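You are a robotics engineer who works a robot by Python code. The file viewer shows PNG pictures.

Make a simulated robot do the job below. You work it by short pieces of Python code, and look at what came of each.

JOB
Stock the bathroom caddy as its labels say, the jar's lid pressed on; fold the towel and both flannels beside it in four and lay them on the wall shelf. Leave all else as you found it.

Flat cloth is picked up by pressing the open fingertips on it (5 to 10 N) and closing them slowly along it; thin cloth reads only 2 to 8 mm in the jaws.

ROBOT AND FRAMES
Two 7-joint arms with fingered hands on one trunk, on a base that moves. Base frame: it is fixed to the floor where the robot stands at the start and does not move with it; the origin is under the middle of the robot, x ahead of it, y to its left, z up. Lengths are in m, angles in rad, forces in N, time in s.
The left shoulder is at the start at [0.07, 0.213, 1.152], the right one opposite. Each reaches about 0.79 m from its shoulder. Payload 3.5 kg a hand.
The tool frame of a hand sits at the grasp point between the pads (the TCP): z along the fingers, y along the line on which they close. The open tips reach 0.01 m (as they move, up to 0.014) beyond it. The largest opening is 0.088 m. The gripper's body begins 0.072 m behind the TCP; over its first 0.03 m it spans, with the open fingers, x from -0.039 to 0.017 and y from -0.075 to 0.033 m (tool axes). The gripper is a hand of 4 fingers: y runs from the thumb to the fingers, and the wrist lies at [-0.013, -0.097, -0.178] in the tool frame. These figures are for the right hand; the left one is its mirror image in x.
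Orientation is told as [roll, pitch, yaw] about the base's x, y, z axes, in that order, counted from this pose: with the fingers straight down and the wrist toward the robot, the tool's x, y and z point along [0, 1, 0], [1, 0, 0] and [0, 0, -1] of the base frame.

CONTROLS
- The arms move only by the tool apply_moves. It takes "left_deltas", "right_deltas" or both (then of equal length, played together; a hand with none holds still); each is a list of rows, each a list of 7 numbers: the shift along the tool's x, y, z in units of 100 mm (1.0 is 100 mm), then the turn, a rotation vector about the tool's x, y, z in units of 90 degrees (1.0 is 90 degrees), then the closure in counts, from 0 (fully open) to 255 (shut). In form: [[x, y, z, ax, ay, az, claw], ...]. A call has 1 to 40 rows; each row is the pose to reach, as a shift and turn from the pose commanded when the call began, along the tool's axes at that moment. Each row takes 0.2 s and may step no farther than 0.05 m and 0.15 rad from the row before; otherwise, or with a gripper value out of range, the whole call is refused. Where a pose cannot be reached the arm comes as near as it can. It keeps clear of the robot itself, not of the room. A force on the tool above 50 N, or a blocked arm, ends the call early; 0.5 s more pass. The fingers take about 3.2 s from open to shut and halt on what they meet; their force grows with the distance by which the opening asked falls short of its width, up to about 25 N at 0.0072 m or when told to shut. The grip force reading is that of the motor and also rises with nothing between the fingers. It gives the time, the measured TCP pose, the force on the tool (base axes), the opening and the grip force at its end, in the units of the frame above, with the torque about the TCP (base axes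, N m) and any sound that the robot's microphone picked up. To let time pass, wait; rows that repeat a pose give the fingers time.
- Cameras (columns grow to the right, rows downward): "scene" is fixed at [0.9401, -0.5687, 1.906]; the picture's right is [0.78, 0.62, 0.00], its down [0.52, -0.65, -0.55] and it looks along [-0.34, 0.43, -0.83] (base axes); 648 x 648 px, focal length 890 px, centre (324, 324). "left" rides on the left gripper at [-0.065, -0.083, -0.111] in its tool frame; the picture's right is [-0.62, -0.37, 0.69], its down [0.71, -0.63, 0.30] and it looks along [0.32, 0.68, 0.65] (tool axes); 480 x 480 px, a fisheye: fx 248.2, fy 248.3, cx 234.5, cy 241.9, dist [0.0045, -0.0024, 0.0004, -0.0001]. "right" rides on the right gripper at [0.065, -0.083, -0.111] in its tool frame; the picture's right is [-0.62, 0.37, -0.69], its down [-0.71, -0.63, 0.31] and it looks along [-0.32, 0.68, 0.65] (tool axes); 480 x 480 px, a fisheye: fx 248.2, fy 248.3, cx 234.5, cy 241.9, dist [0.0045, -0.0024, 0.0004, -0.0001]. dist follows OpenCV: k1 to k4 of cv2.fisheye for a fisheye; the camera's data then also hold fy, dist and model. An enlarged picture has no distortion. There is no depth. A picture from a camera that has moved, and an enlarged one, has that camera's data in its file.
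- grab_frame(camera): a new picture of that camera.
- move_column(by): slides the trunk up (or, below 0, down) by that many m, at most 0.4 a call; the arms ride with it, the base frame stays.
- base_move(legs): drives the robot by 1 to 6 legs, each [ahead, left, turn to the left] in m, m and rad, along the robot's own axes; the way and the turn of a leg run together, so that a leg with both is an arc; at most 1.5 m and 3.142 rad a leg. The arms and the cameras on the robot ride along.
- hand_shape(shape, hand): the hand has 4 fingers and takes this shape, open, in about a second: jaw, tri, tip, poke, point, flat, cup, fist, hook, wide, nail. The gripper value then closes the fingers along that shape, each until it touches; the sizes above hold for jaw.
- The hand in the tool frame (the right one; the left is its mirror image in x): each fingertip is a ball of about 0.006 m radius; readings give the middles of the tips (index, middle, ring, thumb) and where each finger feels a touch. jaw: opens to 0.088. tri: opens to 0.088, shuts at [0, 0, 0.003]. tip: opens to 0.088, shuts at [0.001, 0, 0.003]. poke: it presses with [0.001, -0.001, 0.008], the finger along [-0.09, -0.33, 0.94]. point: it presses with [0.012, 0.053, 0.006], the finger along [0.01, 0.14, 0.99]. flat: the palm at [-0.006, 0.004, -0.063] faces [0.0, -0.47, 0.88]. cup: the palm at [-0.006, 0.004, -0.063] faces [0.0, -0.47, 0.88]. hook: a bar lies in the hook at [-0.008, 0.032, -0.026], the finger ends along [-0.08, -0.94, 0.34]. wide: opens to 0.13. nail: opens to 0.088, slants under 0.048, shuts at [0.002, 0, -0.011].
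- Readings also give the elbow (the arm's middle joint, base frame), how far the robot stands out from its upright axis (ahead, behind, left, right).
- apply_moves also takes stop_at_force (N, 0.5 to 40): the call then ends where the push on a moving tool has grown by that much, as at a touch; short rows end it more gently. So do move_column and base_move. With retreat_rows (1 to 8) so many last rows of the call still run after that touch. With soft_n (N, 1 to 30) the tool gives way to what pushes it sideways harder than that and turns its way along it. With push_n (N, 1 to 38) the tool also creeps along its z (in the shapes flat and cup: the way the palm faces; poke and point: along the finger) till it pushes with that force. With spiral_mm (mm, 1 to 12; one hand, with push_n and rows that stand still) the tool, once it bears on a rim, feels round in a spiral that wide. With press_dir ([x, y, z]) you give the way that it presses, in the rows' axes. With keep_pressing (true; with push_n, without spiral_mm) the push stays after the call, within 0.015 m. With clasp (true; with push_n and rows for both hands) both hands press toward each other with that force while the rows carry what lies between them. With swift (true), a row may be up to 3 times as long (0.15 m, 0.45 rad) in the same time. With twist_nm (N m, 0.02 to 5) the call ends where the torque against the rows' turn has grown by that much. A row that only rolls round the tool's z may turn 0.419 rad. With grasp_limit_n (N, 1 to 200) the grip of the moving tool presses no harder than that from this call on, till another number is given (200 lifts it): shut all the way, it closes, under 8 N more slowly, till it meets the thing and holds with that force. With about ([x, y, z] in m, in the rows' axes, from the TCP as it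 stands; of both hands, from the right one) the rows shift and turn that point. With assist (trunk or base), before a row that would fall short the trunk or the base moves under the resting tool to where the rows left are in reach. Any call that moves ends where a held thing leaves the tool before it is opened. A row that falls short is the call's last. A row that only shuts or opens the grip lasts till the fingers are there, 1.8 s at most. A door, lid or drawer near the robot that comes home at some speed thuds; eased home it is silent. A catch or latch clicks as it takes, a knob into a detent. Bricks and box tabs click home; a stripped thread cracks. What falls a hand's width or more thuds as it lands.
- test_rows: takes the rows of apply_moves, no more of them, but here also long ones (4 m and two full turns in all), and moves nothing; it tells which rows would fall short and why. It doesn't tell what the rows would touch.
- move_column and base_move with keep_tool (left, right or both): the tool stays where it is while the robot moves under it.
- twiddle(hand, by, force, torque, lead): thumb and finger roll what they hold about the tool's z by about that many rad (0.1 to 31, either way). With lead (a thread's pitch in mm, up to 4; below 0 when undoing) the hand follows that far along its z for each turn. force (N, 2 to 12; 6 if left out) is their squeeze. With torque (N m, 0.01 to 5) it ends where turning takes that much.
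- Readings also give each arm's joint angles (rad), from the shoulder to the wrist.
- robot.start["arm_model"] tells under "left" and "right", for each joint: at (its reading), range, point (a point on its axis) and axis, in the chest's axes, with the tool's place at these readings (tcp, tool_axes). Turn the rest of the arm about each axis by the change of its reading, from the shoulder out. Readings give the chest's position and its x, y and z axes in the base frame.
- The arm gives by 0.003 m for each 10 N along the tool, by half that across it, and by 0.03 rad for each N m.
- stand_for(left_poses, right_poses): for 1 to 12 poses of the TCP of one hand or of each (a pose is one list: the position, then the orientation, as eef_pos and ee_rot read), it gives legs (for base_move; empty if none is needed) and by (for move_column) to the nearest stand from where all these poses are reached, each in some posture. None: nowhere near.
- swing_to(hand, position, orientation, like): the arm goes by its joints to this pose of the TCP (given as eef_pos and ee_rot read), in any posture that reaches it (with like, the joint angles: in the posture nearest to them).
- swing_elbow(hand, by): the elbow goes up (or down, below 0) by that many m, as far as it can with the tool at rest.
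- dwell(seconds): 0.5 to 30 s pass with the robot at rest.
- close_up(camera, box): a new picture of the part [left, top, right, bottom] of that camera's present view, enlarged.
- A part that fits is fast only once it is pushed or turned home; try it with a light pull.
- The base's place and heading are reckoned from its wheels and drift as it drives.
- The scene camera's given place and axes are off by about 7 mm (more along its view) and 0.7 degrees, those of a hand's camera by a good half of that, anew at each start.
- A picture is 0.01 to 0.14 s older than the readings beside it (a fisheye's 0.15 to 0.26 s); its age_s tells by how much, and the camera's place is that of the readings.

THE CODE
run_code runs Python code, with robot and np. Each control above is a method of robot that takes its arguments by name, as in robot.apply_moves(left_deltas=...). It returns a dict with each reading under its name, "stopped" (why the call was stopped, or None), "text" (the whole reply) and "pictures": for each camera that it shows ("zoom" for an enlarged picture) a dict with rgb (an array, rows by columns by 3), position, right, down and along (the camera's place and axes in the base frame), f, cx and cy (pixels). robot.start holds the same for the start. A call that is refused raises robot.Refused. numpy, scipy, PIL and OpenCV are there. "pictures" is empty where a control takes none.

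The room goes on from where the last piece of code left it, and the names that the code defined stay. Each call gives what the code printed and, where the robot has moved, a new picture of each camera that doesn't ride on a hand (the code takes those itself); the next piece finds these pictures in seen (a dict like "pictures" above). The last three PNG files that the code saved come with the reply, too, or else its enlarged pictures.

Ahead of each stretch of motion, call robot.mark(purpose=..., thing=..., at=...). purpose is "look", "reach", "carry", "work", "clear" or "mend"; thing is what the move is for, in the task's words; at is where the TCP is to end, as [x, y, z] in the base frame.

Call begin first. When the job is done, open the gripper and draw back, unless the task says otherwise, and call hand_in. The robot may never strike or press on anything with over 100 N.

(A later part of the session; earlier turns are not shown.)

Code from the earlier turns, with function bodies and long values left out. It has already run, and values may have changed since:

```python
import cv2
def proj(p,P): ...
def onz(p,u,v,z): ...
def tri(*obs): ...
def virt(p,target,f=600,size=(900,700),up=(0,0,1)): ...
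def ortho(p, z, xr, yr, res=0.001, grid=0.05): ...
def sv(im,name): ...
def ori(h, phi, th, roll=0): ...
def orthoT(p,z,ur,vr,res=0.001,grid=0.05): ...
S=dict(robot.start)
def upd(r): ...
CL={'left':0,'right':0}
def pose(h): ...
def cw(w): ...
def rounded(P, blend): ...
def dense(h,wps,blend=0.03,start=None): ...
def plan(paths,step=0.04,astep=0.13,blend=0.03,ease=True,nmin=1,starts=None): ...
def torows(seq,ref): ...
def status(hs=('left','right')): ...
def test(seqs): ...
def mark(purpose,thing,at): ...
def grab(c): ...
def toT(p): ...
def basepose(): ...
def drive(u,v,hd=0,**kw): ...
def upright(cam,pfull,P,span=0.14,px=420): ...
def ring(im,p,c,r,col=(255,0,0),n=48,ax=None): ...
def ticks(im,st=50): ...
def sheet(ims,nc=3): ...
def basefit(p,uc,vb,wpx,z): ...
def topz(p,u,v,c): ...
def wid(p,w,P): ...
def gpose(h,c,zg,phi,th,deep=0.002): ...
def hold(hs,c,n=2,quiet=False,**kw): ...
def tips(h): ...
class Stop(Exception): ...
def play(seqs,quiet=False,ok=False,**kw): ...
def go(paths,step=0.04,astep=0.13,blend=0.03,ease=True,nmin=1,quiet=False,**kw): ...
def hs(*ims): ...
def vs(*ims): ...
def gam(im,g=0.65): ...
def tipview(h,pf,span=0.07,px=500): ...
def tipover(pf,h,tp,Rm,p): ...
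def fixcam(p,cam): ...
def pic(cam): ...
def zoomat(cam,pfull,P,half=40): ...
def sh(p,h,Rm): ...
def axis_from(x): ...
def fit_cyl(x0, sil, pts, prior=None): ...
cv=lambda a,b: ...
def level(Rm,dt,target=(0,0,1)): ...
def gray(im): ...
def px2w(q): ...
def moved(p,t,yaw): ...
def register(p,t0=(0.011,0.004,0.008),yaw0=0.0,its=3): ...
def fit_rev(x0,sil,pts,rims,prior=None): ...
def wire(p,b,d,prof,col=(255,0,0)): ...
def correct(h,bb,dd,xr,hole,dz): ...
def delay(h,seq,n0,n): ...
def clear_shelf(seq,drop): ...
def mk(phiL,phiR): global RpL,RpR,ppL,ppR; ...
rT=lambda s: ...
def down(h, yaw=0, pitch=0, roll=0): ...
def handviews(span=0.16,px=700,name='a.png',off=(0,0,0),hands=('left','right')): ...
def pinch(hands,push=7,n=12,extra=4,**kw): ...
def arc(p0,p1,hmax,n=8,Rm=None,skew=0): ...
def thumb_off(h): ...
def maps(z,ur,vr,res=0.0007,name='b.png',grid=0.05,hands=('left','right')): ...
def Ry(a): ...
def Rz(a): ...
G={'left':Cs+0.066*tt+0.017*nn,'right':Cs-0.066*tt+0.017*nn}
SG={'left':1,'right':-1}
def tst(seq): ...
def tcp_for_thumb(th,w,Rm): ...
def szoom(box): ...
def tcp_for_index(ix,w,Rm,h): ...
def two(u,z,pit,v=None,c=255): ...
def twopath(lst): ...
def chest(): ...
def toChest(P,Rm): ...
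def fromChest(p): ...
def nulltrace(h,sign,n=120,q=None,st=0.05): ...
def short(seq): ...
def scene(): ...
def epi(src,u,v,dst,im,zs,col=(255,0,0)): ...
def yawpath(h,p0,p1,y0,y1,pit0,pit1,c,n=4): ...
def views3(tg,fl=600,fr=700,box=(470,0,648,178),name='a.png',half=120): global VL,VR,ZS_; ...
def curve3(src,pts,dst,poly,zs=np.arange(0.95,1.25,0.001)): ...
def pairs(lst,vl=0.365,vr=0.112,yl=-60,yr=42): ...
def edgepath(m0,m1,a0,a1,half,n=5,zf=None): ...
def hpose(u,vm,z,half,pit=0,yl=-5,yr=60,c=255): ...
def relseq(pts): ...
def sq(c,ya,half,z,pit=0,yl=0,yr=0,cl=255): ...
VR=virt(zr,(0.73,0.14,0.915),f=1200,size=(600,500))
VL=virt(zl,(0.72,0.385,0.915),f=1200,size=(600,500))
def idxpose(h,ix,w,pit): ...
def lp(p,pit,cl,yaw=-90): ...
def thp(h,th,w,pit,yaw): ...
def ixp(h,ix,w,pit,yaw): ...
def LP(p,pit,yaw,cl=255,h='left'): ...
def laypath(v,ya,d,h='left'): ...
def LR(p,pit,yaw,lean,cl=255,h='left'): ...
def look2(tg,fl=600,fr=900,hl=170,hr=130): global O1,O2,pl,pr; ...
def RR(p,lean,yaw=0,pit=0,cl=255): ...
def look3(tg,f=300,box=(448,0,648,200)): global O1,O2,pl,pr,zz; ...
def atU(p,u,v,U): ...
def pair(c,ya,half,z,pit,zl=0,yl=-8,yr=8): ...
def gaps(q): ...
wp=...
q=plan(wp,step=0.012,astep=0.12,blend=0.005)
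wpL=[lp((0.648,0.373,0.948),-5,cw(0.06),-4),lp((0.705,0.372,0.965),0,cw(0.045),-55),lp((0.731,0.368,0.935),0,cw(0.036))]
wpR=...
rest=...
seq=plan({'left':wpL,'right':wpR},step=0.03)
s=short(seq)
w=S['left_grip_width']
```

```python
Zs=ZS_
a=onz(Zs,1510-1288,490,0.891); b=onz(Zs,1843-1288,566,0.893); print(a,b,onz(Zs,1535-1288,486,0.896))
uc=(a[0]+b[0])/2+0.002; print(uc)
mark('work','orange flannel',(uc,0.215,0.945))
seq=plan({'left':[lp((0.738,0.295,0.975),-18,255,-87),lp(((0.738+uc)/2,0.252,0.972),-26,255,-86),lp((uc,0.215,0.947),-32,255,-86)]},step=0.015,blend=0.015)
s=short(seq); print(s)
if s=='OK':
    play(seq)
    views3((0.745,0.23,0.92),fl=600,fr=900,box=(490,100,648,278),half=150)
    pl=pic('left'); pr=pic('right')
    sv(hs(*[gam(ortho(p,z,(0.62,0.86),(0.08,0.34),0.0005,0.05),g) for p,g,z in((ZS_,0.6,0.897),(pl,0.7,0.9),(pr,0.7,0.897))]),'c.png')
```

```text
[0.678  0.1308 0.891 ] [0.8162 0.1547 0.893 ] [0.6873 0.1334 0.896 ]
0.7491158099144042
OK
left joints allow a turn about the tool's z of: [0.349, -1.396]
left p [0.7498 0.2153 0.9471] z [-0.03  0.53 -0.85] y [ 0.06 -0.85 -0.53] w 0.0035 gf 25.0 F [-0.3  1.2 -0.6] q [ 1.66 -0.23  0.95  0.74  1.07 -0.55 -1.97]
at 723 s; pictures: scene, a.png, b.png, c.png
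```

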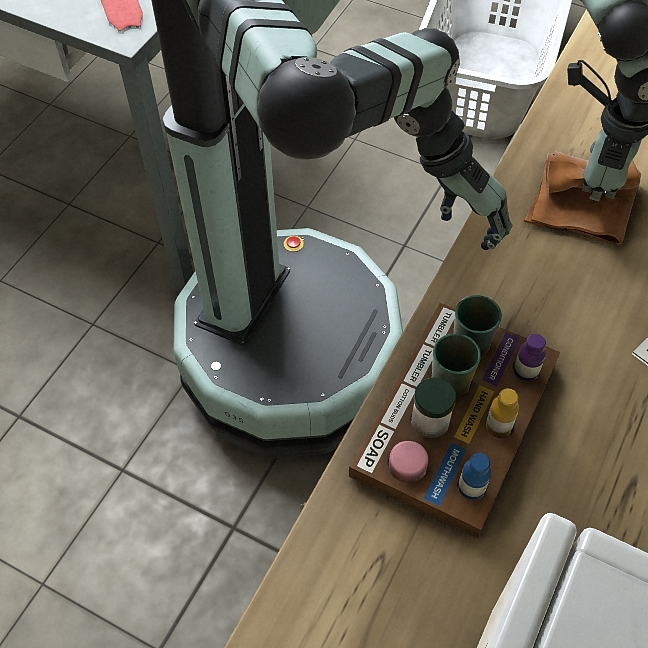

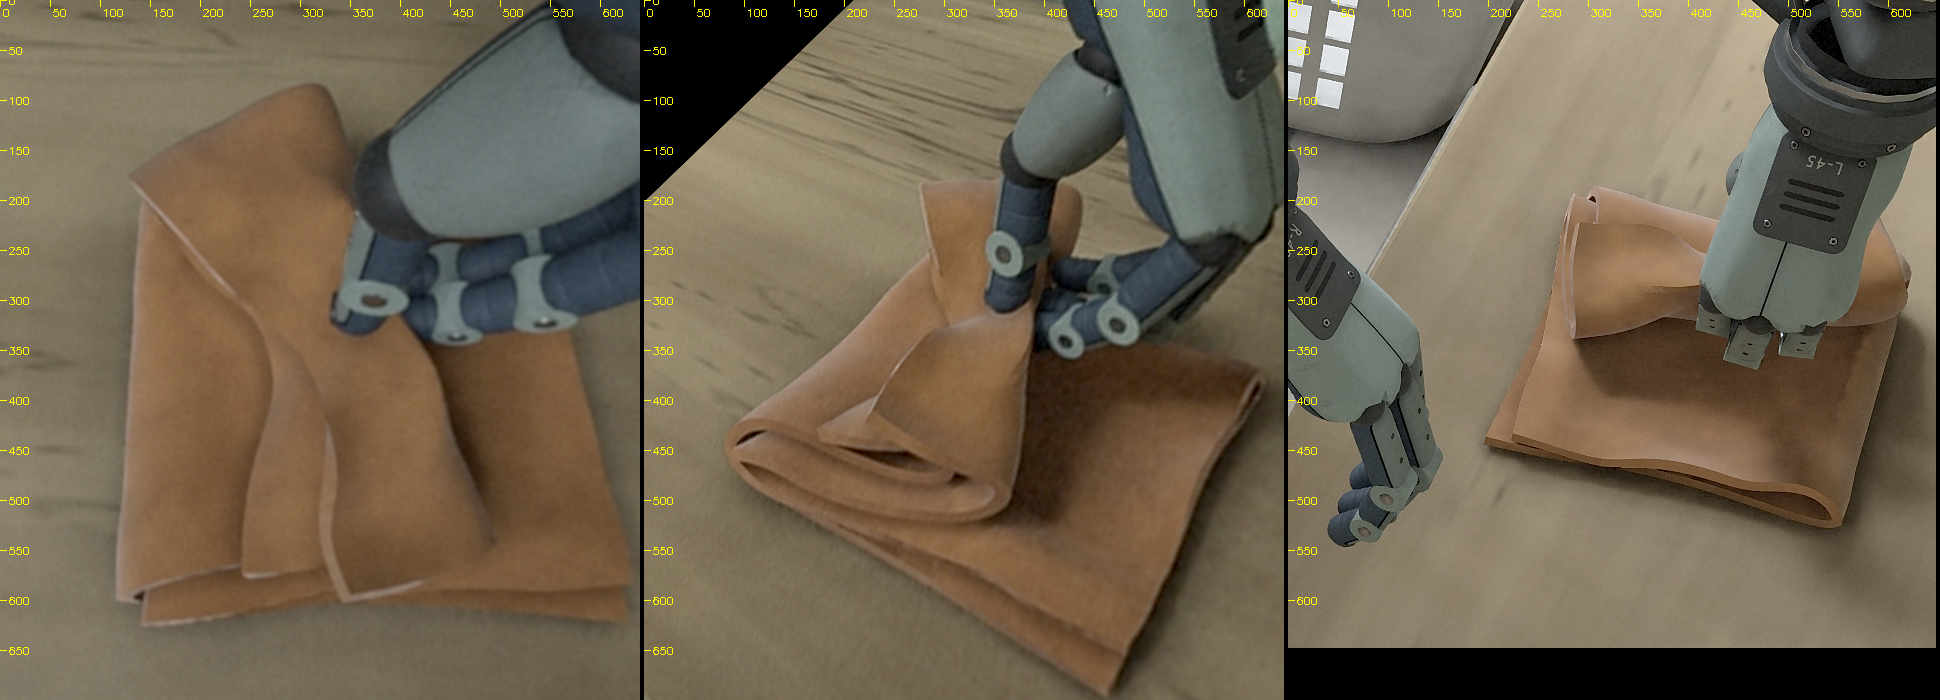

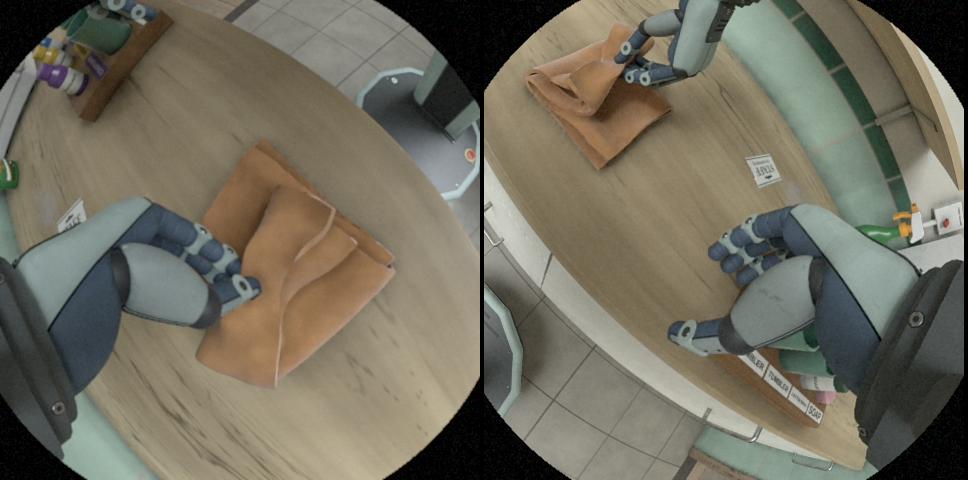

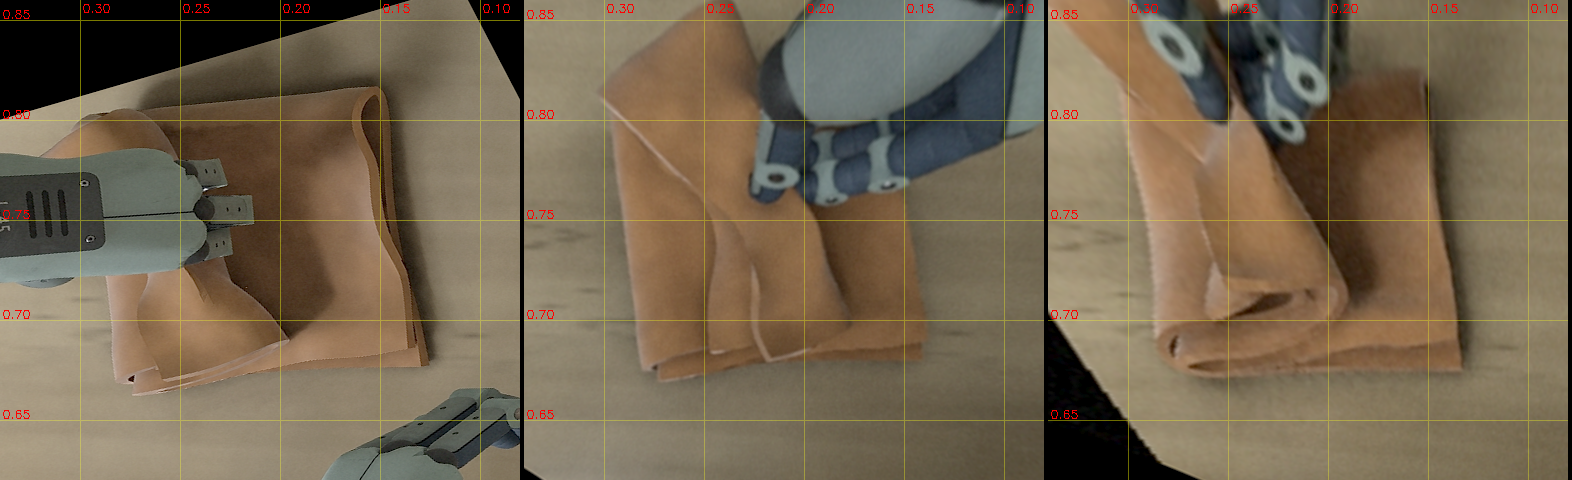

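```python
seq=plan({'left':[lp((0.750,0.202,0.940),-33,255,-85),lp((0.751,0.190,0.928),-34,255,-84)]},step=0.012,blend=0.01)
p1,R1,_=seq['left'][-1]
ix=p1+R1@np.array([-0.005*SG['left'],0.006,0.003])
for w in np.linspace(0,0.05,8)[1:]:
    seq['left'].append((tcp_for_index(ix+np.array([0,-0.25*w,-0.05*w]),w,R1,'left'),R1,cw(w)))
s=short(seq); print(s)
if s=='OK':
    mark('work','orange flannel',seq['left'][-1][0]); play(seq); print(tips('left'))
    views3((0.75,0.22,0.91),fl=650,fr=1100,box=(490,100,648,278),half=150)
```

```text
OK
left joints allow a turn about the tool's z of: [0.175, -1.222]
left p [0.7484 0.1978 0.9403] z [-0.06  0.56 -0.83] y [ 0.09 -0.82 -0.56] w 0.0387 gf 0.1 F [-0.5  1.2 -0.8] q [ 1.7  -0.35  0.65  0.75  0.81 -0.75 -1.67]
[[0.7455 0.1764 0.9214]
 [0.7589 0.1787 0.9215]
 [0.7744 0.1782 0.9233]
 [0.7456 0.2221 0.953 ]]
at 726 s; pictures: scene, a.png, b.png
```

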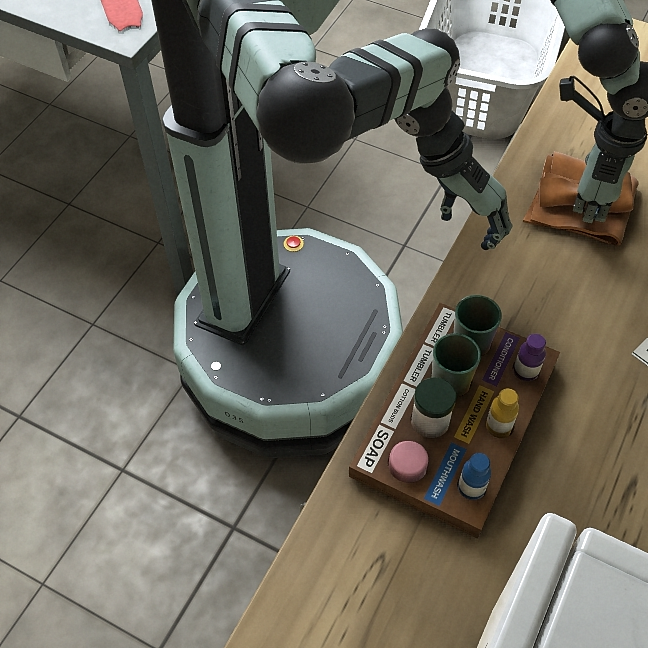

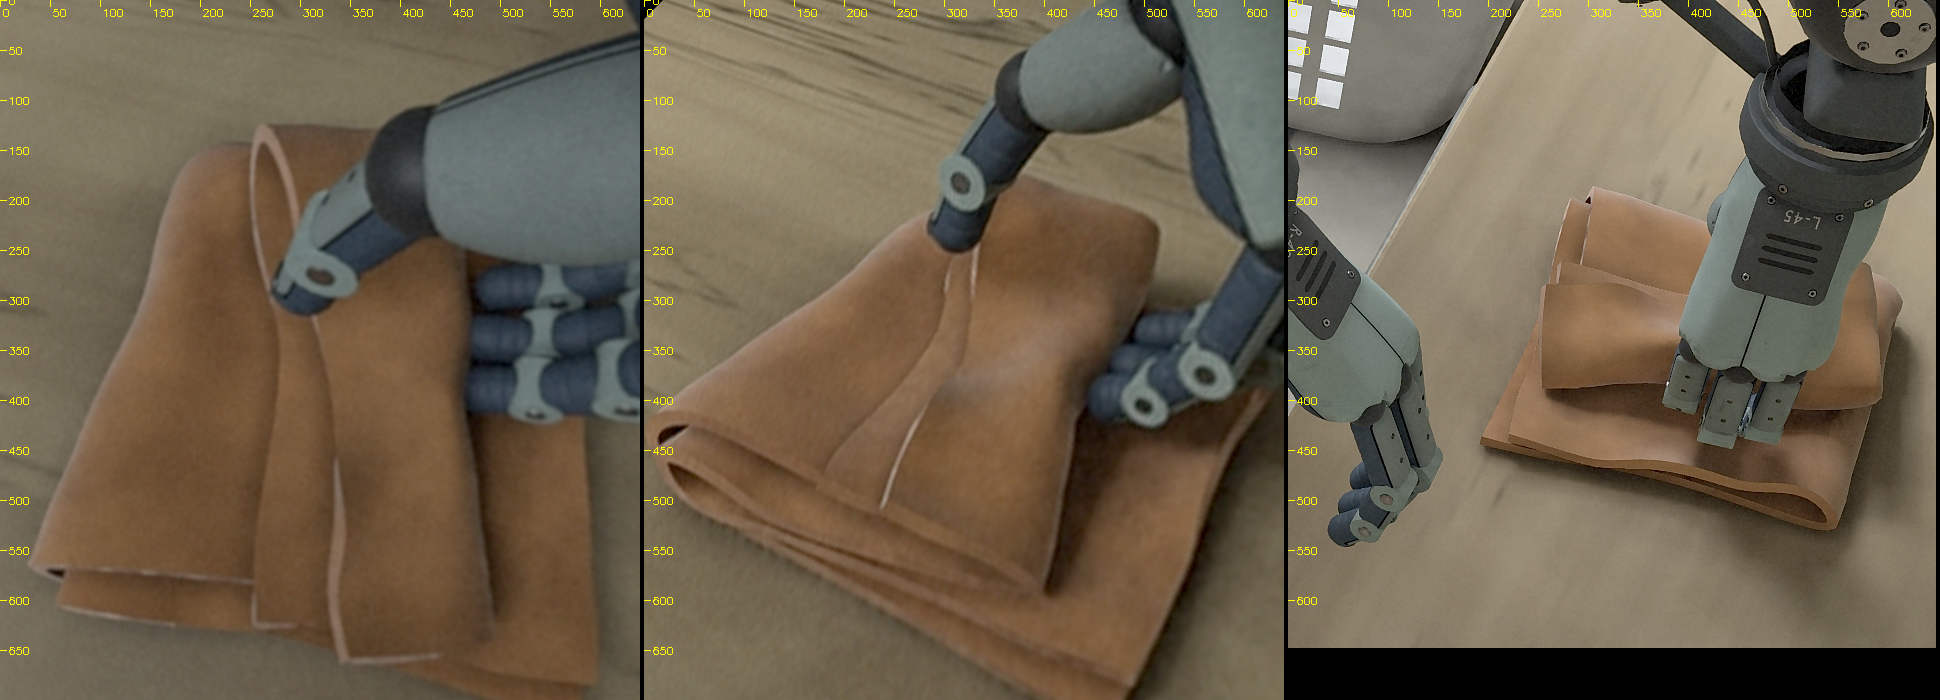

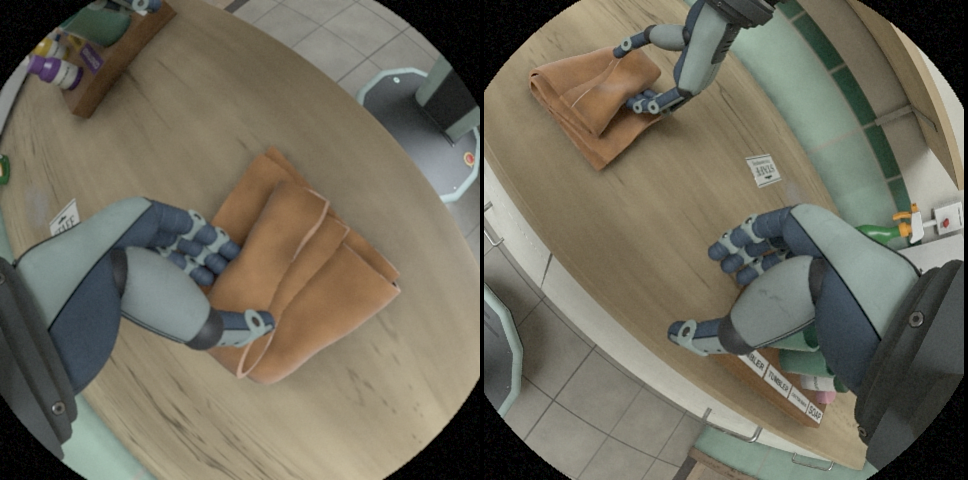

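```python
print('corner outer',tri((VL,340,660),(VR,882-644,511)))
print('corner inner',tri((VL,255,625),(VR,820-644,482)))
print('spine near',tri((VL,30,570),(VR,660-644,420)))
print('apex near',tri((VL,492,640),(VR,1045-644,592)))
print('inner edge mid',[ (z,onz(VL,277,340,z).round(3), onz(VR,940-644,330,z).round(3)) for z in (0.905,0.91,0.915,0.92,0.925)])
print('far',[ (z,onz(VL,262,128,z).round(3), onz(ZS_,1870-1288,265,z).round(3)) for z in (0.92,0.93,0.94)])
```

```text
corner outer (array([0.679 , 0.1946, 0.9221]), [0.0008, 0.0008])
corner inner (array([0.6804, 0.2141, 0.919 ]), [0.0008, 0.0008])
spine near (array([0.6777, 0.2672, 0.914 ]), [0.002, 0.002])
apex near (array([0.6927, 0.16  , 0.9039]), [0.0012, 0.0012])
inner edge mid [(0.905, array([0.752, 0.233, 0.905]), array([0.759, 0.235, 0.905])), (0.91, array([0.75 , 0.232, 0.91 ]), array([0.754, 0.231, 0.91 ])), (0.915, array([0.748, 0.231, 0.915]), array([0.748, 0.227, 0.915])), (0.92, array([0.746, 0.23 , 0.92 ]), array([0.743, 0.223, 0.92 ])), (0.925, array([0.744, 0.229, 0.925]), array([0.738, 0.219, 0.925]))]
far [(0.92, array([0.81 , 0.255, 0.92 ]), array([0.787, 0.268, 0.92 ])), (0.93, array([0.802, 0.252, 0.93 ]), array([0.787, 0.257, 0.93 ])), (0.94, array([0.794, 0.248, 0.94 ]), array([0.788, 0.247, 0.94 ]))]
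at 726 s; pictures: none, as the robot has not moved
```

```python
wp=[thp('left',(0.756,0.250,0.945),0.07,-12,-86),thp('left',(0.760,0.253,0.918),0.074,12,-86),thp('left',(0.763,0.215,0.917),0.074,12,-86),thp('left',(0.765,0.185,0.920),0.074,12,-86)]
seq=plan({'left':wp},step=0.012,astep=0.12,blend=0.006)
s=short(seq); print(s)
if s=='OK':
    mark('work','orange flannel',seq['left'][-1][0]); play(seq); print(tips('left'))
    views3((0.745,0.20,0.91),fl=500,fr=1000,box=(490,100,648,278),half=170)
    pl=pic('left'); pr=pic('right')
    sv(hs(*[gam(ortho(p,z,(0.62,0.86),(0.08,0.34),0.0005,0.05),g) for p,g,z in((ZS_,0.6,0.903),(pl,0.7,0.903),(pr,0.7,0.903))]),'c.png')
```

```text
OK
left joints allow a turn about the tool's z of: [0.524, -2.269]
left p [0.7677 0.1435 0.9305] z [ 0.01 -0.2  -0.98] y [ 0.07 -0.98  0.2 ] w 0.0765 gf 0.0 F [ 1.4 -0.5  0.9] q [ 1.49  0.15  1.08  1.02  0.26 -0.54 -1.82]
[[0.7659 0.1006 0.9353]
 [0.7809 0.1009 0.9352]
 [0.7935 0.1031 0.9387]
 [0.7658 0.1854 0.919 ]]
at 730 s; pictures: scene, a.png, b.png, c.png
```

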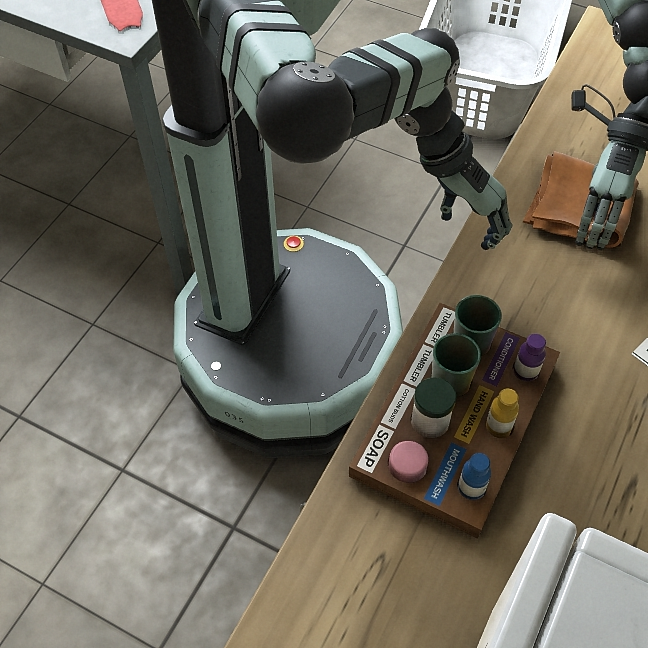

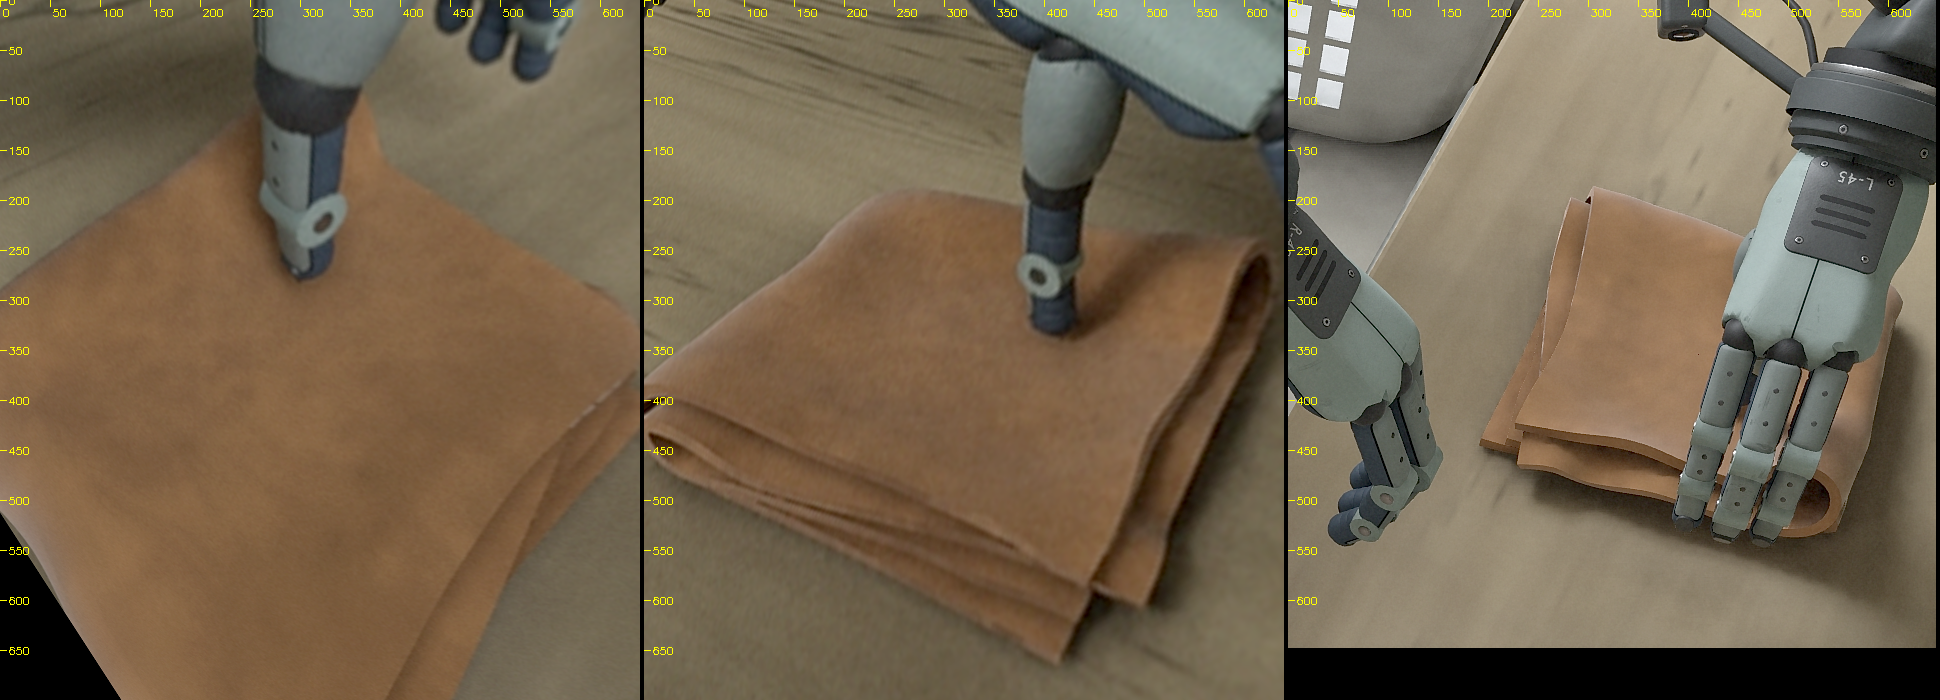

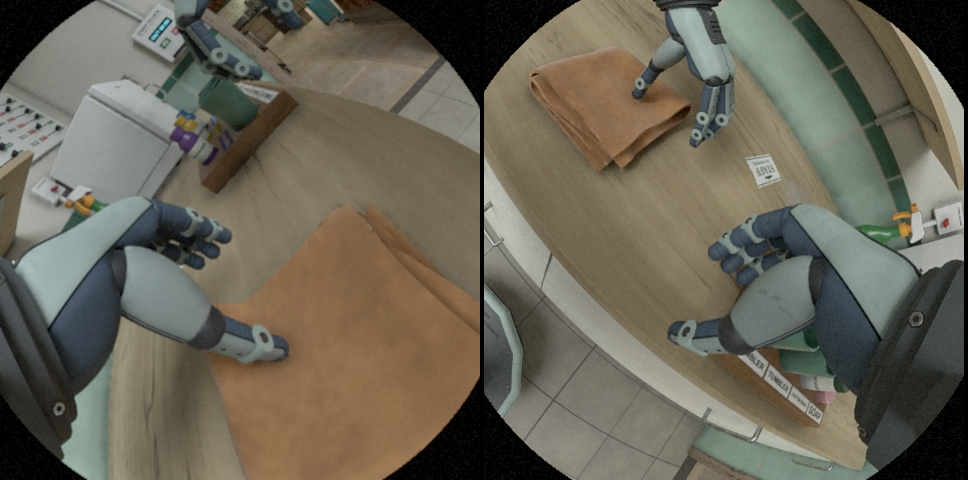

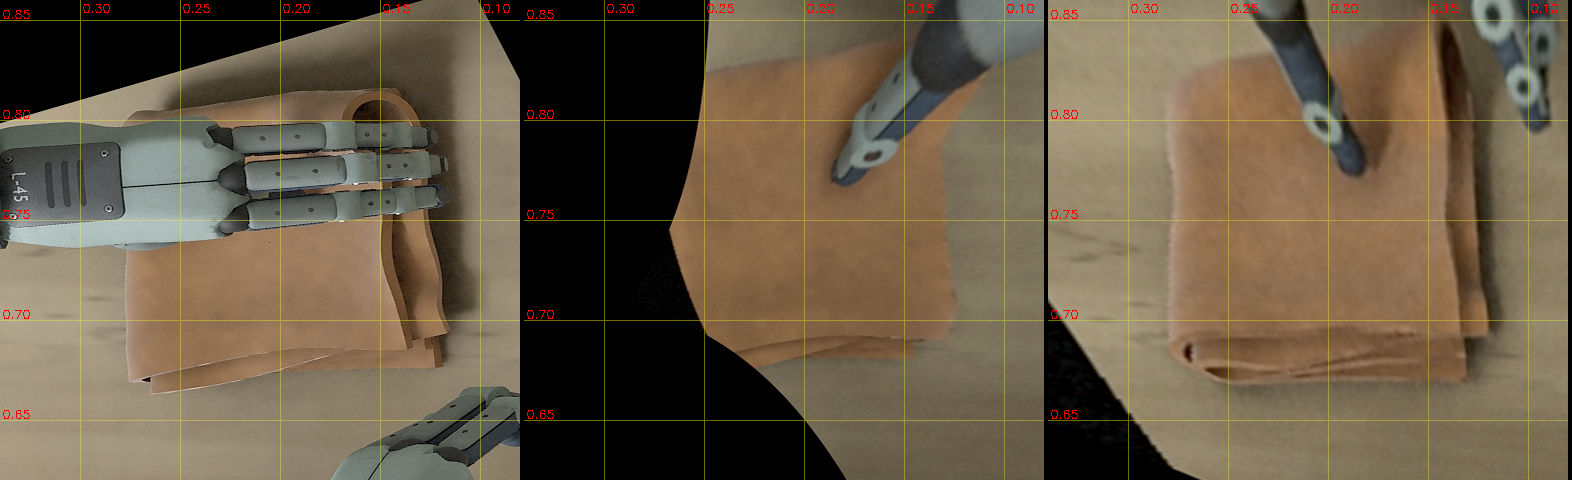

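```python
wp=[ixp('left',(0.760,0.118,0.957),0.07,8,-87),ixp('left',(0.739,0.215,0.957),0.056,0,-89),ixp('left',(0.737,0.233,0.935),0.056,0,-89),ixp('left',(0.737,0.233,0.912),0.056,0,-89)]
seq=plan({'left':wp},step=0.025,blend=0.015)
def slidepath(zi): return [ixp('left',(0.70,0.268,zi),0.056,0,-58),ixp('left',(0.655,0.297,zi),0.056,0,-27),ixp('left',(0.625,0.30,zi),0.056,0,-25)]
rest=[ixp('left',(0.613,0.304,0.908),0.056,12,-25),ixp('left',(0.609,0.306,0.908),0.056,38,-25),LP((0.603,0.315,0.93),40,-25),LP((0.66,0.31,1.03),45,-25),LP((0.73,0.29,1.2),50,-18),LP((0.796,0.25,1.365),55,-5)]
s=short(seq); s2=short(plan({'left':wp+slidepath(0.908)+rest})); print(s,s2)
if s=='OK' and s2=='OK':
    mark('reach','orange flannel',seq['left'][-1][0]); play(seq)
    hold('left',CL['left'],4,push_n=4)
    zi=tips('left')[0][2]; print(tips('left'))
    q=plan({'left':slidepath(zi)},step=0.015,astep=0.1,blend=0.02); s=short(q); print(s)
    if s=='OK':
        mark('carry','orange flannel',q['left'][-1][0]); play(q,push_n=4); print(tips('left'))
        pl=pic('left'); pr=pic('right'); zz=szoom((470,70,648,248))
        ims=[gam(ortho(p,z,(0.52,0.80),(0.16,0.42),0.0005,0.05),g) for p,g,z in((zz,0.6,0.9),(pl,0.7,0.9),(pr,0.7,0.9))]
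        sv(hs(*ims),'a.png'); sv(hs(gam(pl['rgb']),gam(pr['rgb']),gam(zz['rgb'],0.6)),'b.png')
```

```text
OK OK
left joints allow a turn about the tool's z of: [1.047, -2.793]
left p [0.7413 0.2671 0.9147] z [ 0. -0. -1.] y [ 0.02 -1.    0.  ] w 0.0579 gf 0.1 F [0.3 0.1 1.2] q [ 1.62  0.38  0.94  1.3   0.37 -0.51 -1.93]
left p [0.7411 0.2674 0.9125] z [ 0. -0. -1.] y [ 0.02 -1.    0.  ] w 0.0595 gf 0.1 F [1.1 0.4 2.5] q [ 1.62  0.38  0.94  1.29  0.36 -0.51 -1.93]
[[0.7374 0.2334 0.9088]
 [0.7514 0.2343 0.9088]
 [0.765  0.2331 0.912 ]
 [0.7406 0.3016 0.9094]]
OK
left joints allow a turn about the tool's z of: [2.967, 0.0]
left p [0.5971 0.3183 0.9103] z [ 0. -0. -1.] y [ 0.91 -0.42  0.  ] w 0.0576 gf 0.1 F [ 1.6 -0.3  4.5] q [ 1.6   0.71  0.94  2.28  0.56  0.88 -0.84]
[[0.6256 0.2999 0.9072]
 [0.6322 0.3131 0.9066]
 [0.6383 0.3249 0.9097]
 [0.5661 0.3327 0.9072]]
at 737 s; pictures: scene, a.png, b.png
```

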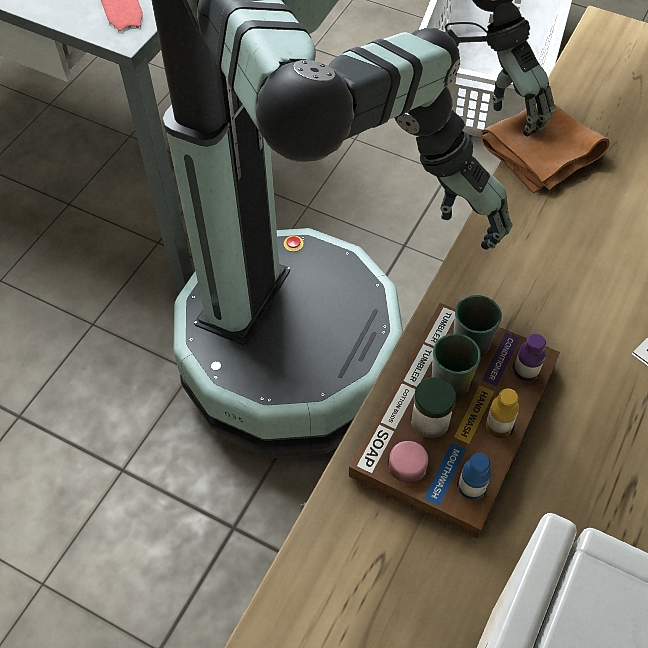

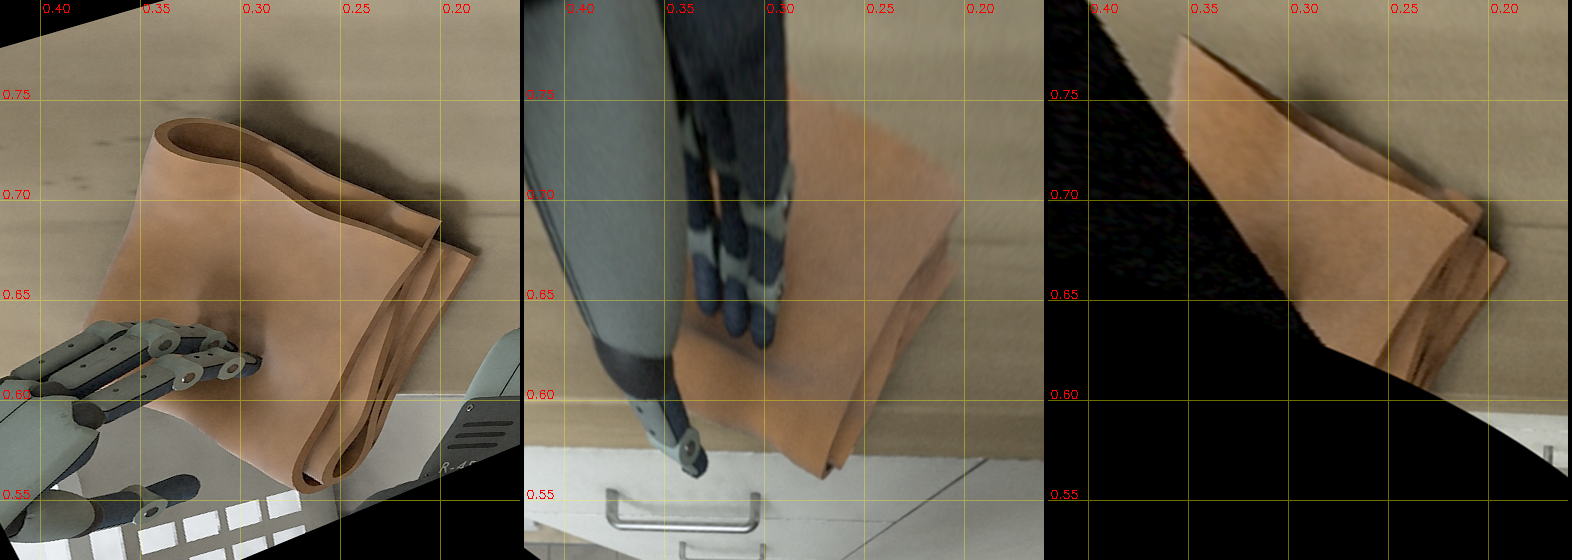

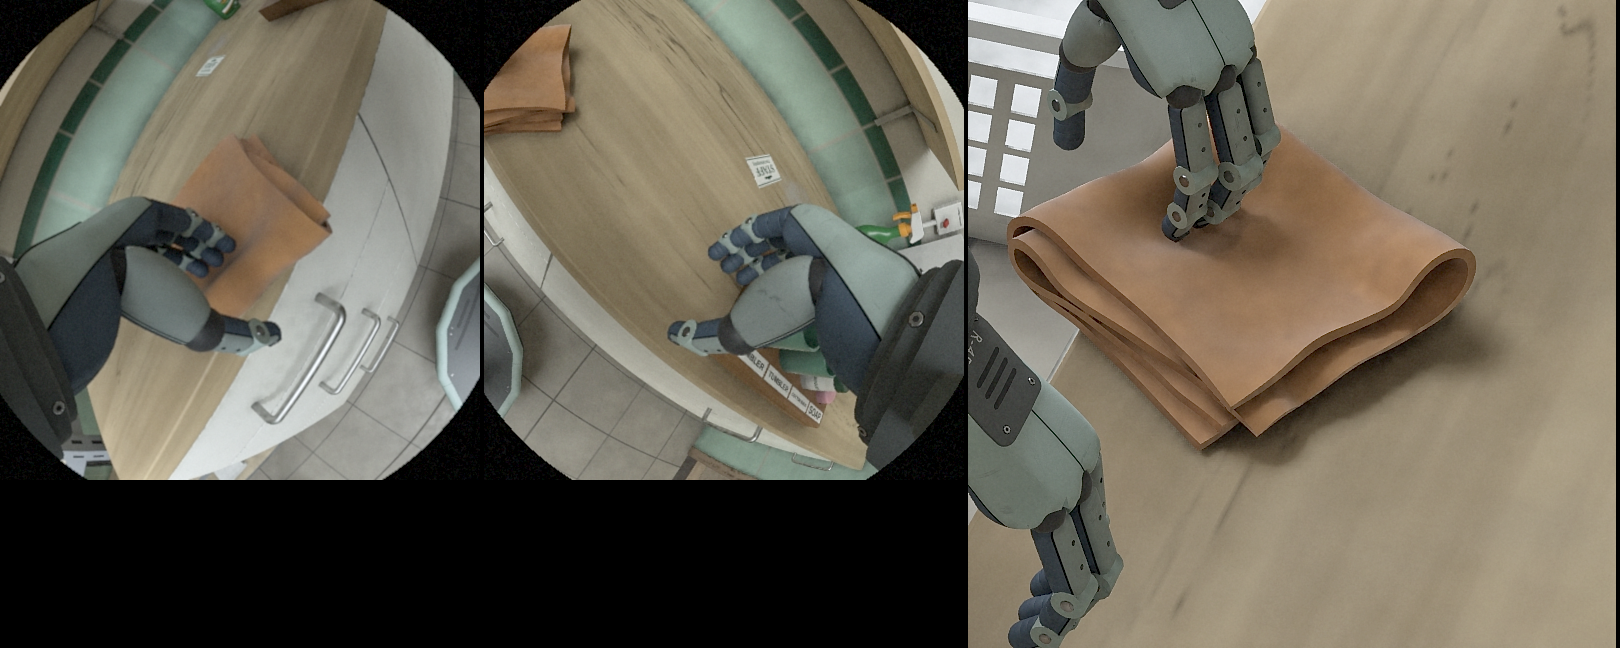

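```python
zi=0.9065
q=plan({'left':[ixp('left',(0.613,0.304,zi),0.057,12,-25),ixp('left',(0.608,0.306,zi),0.057,38,-25)]},step=0.01,astep=0.1,blend=0.003)
cl=[]
for w in np.linspace(0.057,0.008,10)[1:]:
    f=np.clip((0.028-w)/0.02,0,1)
    cl.append(ixp('left',(0.608-0.003*f,0.306,0.906+0.005*f),w,38,-25))
cl+= [(cl[-1][0],cl[-1][1],255)]*4
qq={'left':q['left']+cl}; s=short(qq); print(s)
if s=='OK':
    mark('reach','orange flannel',cl[-1][0]); play(qq); print(tips('left'),S.get('left_touch'))
    zz=szoom((470,70,648,248)); pl=pic('left'); sv(hs(gam(pl['rgb']),gam(zz['rgb'],0.6)),'b.png')
```

```text
OK
left joints allow a turn about the tool's z of: [2.793, -1.396]
left p [0.5974 0.3138 0.9051] z [ 0.55 -0.26 -0.79] y [ 0.72 -0.34  0.61] w 0.0067 gf 25.0 F [2.7 0.6 2.9] q [ 0.72  0.86  1.03  2.15 -1.24  0.45 -2.62]
[[0.6047 0.3046 0.9082]
 [0.61   0.3182 0.9086]
 [0.6125 0.3323 0.9085]
 [0.5918 0.3187 0.8971]] [[-0.0025, 0.0118, 0.009], [0.0133, 0.0044, 0.0078], [0.0257, 0.0035, 0.0059], None]
at 743 s; pictures: scene, b.png
```

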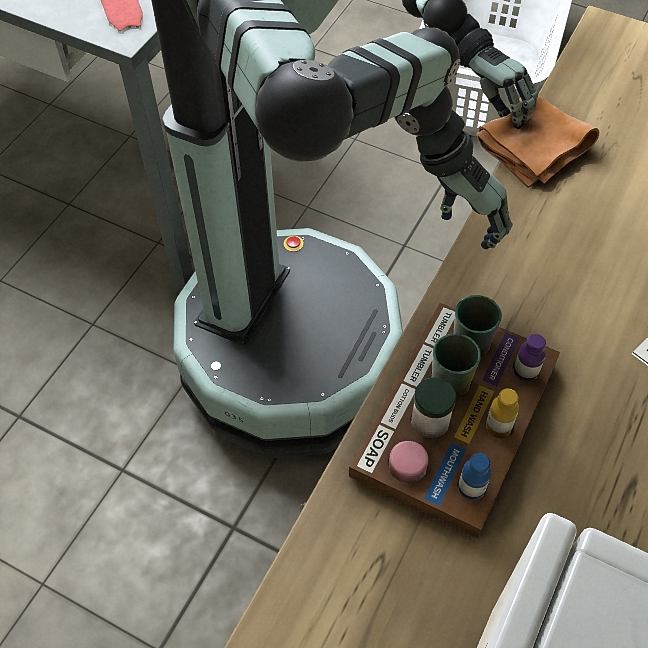

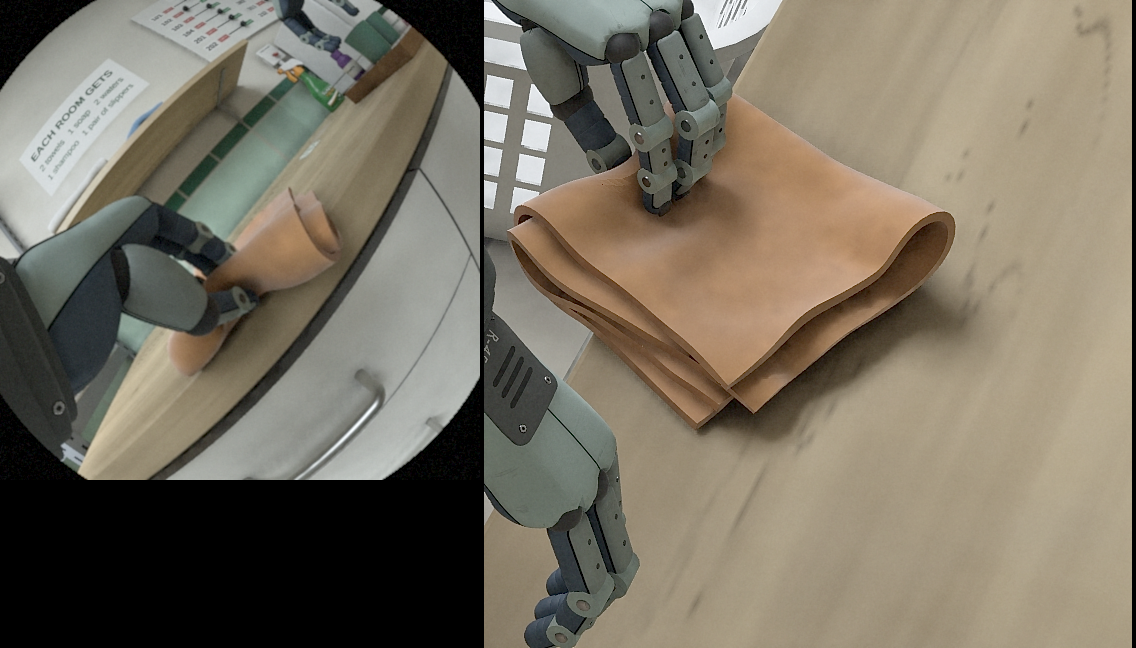

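```python
sc=scene(); pl=pic('left'); pr=pic('right')
print([ (z,onz(sc,553,514,z).round(3)) for z in (1.2,1.3,1.35,1.4,1.45)])
tg=(0.9,-0.45,1.15); V1=virt(zoomat('left',pl,tg,90),tg,f=900,size=(800,700))
for z in (1.2,1.3,1.35,1.4,1.45):
    u,v=proj(V1,onz(sc,553,514,z)); cv2.circle(V1['rgb'],(int(u),int(v)),5,(255,0,0),-1); cv2.putText(V1['rgb'],str(z),(int(u)+6,int(v)),0,0.5,(255,0,0),1)
sv(ticks(gam(V1['rgb'],0.7)),'a.png')
b=basepose(); print(b)
lift=[LP((0.601,0.315,0.93),40,-25),LP((0.66,0.31,1.03),42,-25),LP((0.73,0.29,1.2),48,-18),LP((0.796,0.24,1.365),52,-5)]
for bv in (-0.02,-0.05):
  for pit in (48,56):
    d=np.array([0.29-b[0],bv-b[1],0])
    W=[LP(np.array(p)-d,pi,0) for p,pi in (((1.10,-0.05,1.365),pit),((1.104,-0.05,1.34),pit),((1.046,-0.03,1.296),pit),((1.008,-0.025,1.23),38),((0.95,-0.025,1.27),36))]
    print(bv,pit,short(plan({'left':lift+W})))
```

```text
[(1.2, array([ 0.85 , -0.425,  1.2  ])), (1.3, array([ 0.844, -0.473,  1.3  ])), (1.35, array([ 0.841, -0.497,  1.35 ])), (1.4, array([ 0.838, -0.52 ,  1.4  ])), (1.45, array([ 0.835, -0.544,  1.45 ]))]
[ 0.2104  0.2175 -0.002 ]
-0.02 48 left hand would fall short: row 19.. (row 19..: the arm is stretched /26
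-0.02 56 OK
-0.05 48 OK
-0.05 56 OK
at 743 s; pictures: scene, a.png
```

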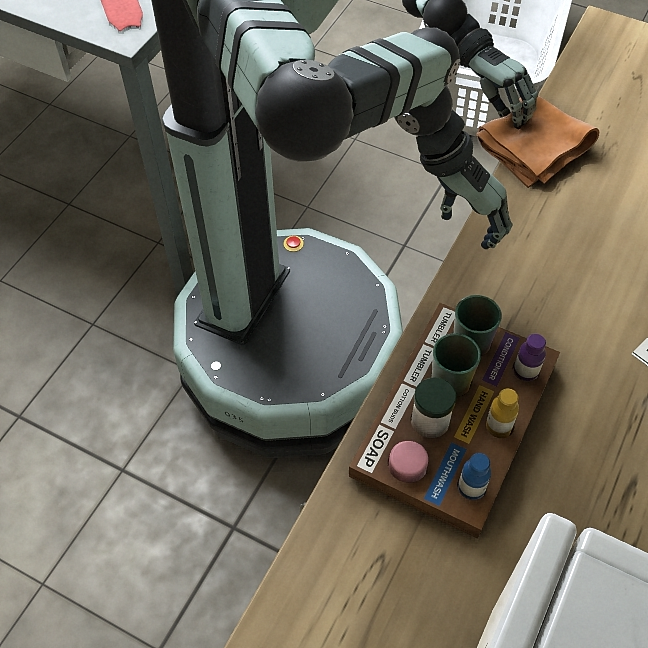

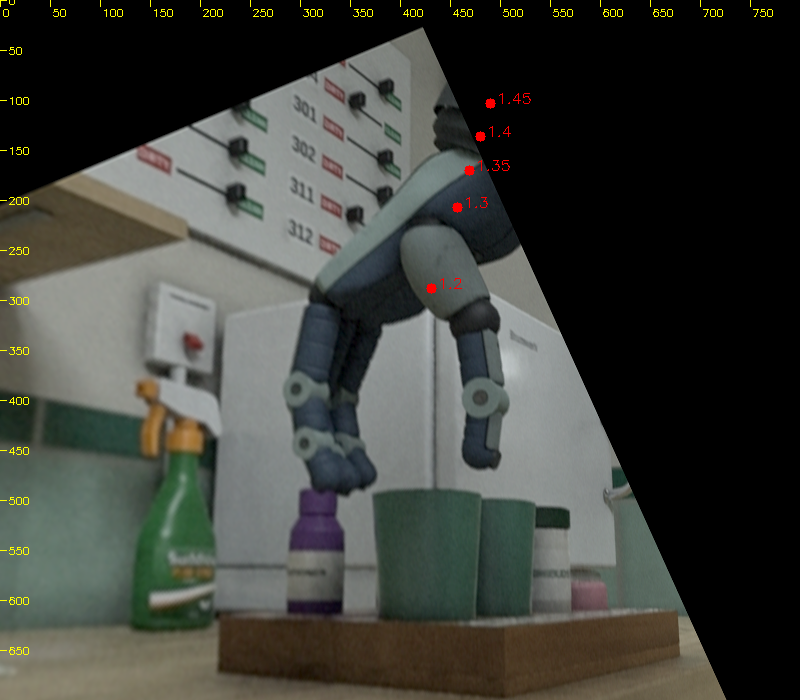

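```python
wr=[LP((0.64,0.025,1.07),0,0,cw(0.05),'right'),LP((0.69,0.03,1.19),15,10,cw(0.05),'right')]
q=plan({'left':lift,'right':wr},step=0.028); s=short(q); print(s,min(gaps(q)))
if s=='OK':
    mark('carry','orange flannel',(0.876,-0.03,1.365)); play(q)
    print(S['left_grip_width'])
    if S['left_grip_width']>0.0015:
        drive(0.29,-0.05,0); status()
    pl=pic('left'); pr=pic('right'); sv(hs(gam(pl['rgb']),gam(pr['rgb'])),'b.png')
    sv(hs(gam(ortho(pl,1.211,(0.88,1.25),(-0.25,0.45),0.001,0.05)),gam(ortho(pr,1.211,(0.88,1.25),(-0.25,0.45),0.001,0.05))),'a.png')
```

```text
OK 0.16
left joints allow a turn about the tool's z of: [3.142, -1.047]|right joints allow a turn about the tool's z of: [1.745, -3.316]
left p [0.7952 0.2418 1.3651] z [ 0.78 -0.07 -0.62] y [ 0.61 -0.05  0.79] w 0.0029 gf 25.6 F [2.2 1.1 1.2] q [ 2.27  0.36  1.46  1.88  1.27  0.88 -0.19]
right p [0.69   0.0301 1.19  ] z [ 0.26  0.04 -0.97] y [0.95 0.17 0.26] w 0.0518 gf 0.1 F [-0.1 -1.1 -0.2] q [ 2.37  0.97  1.21  2.33  1.14  0.31 -0.41]
0.0029
base [ 0.2918 -0.0447 -0.006 ] None
left p [ 0.8758 -0.0251  1.3646] z [ 0.78 -0.07 -0.62] y [ 0.61 -0.06  0.79] w 0.0029 gf 24.9 F [2.9 0.9 1.1] q [ 2.27  0.36  1.46  1.87  1.27  0.88 -0.19]
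right p [ 0.7691 -0.2361  1.1891] z [ 0.25  0.05 -0.97] y [0.95 0.16 0.26] w 0.0518 gf 0.1 F [-0.2 -1.2 -0.3] q [ 2.37  0.97  1.21  2.33  1.13  0.31 -0.41]
at 751 s; pictures: scene, b.png, a.png
```

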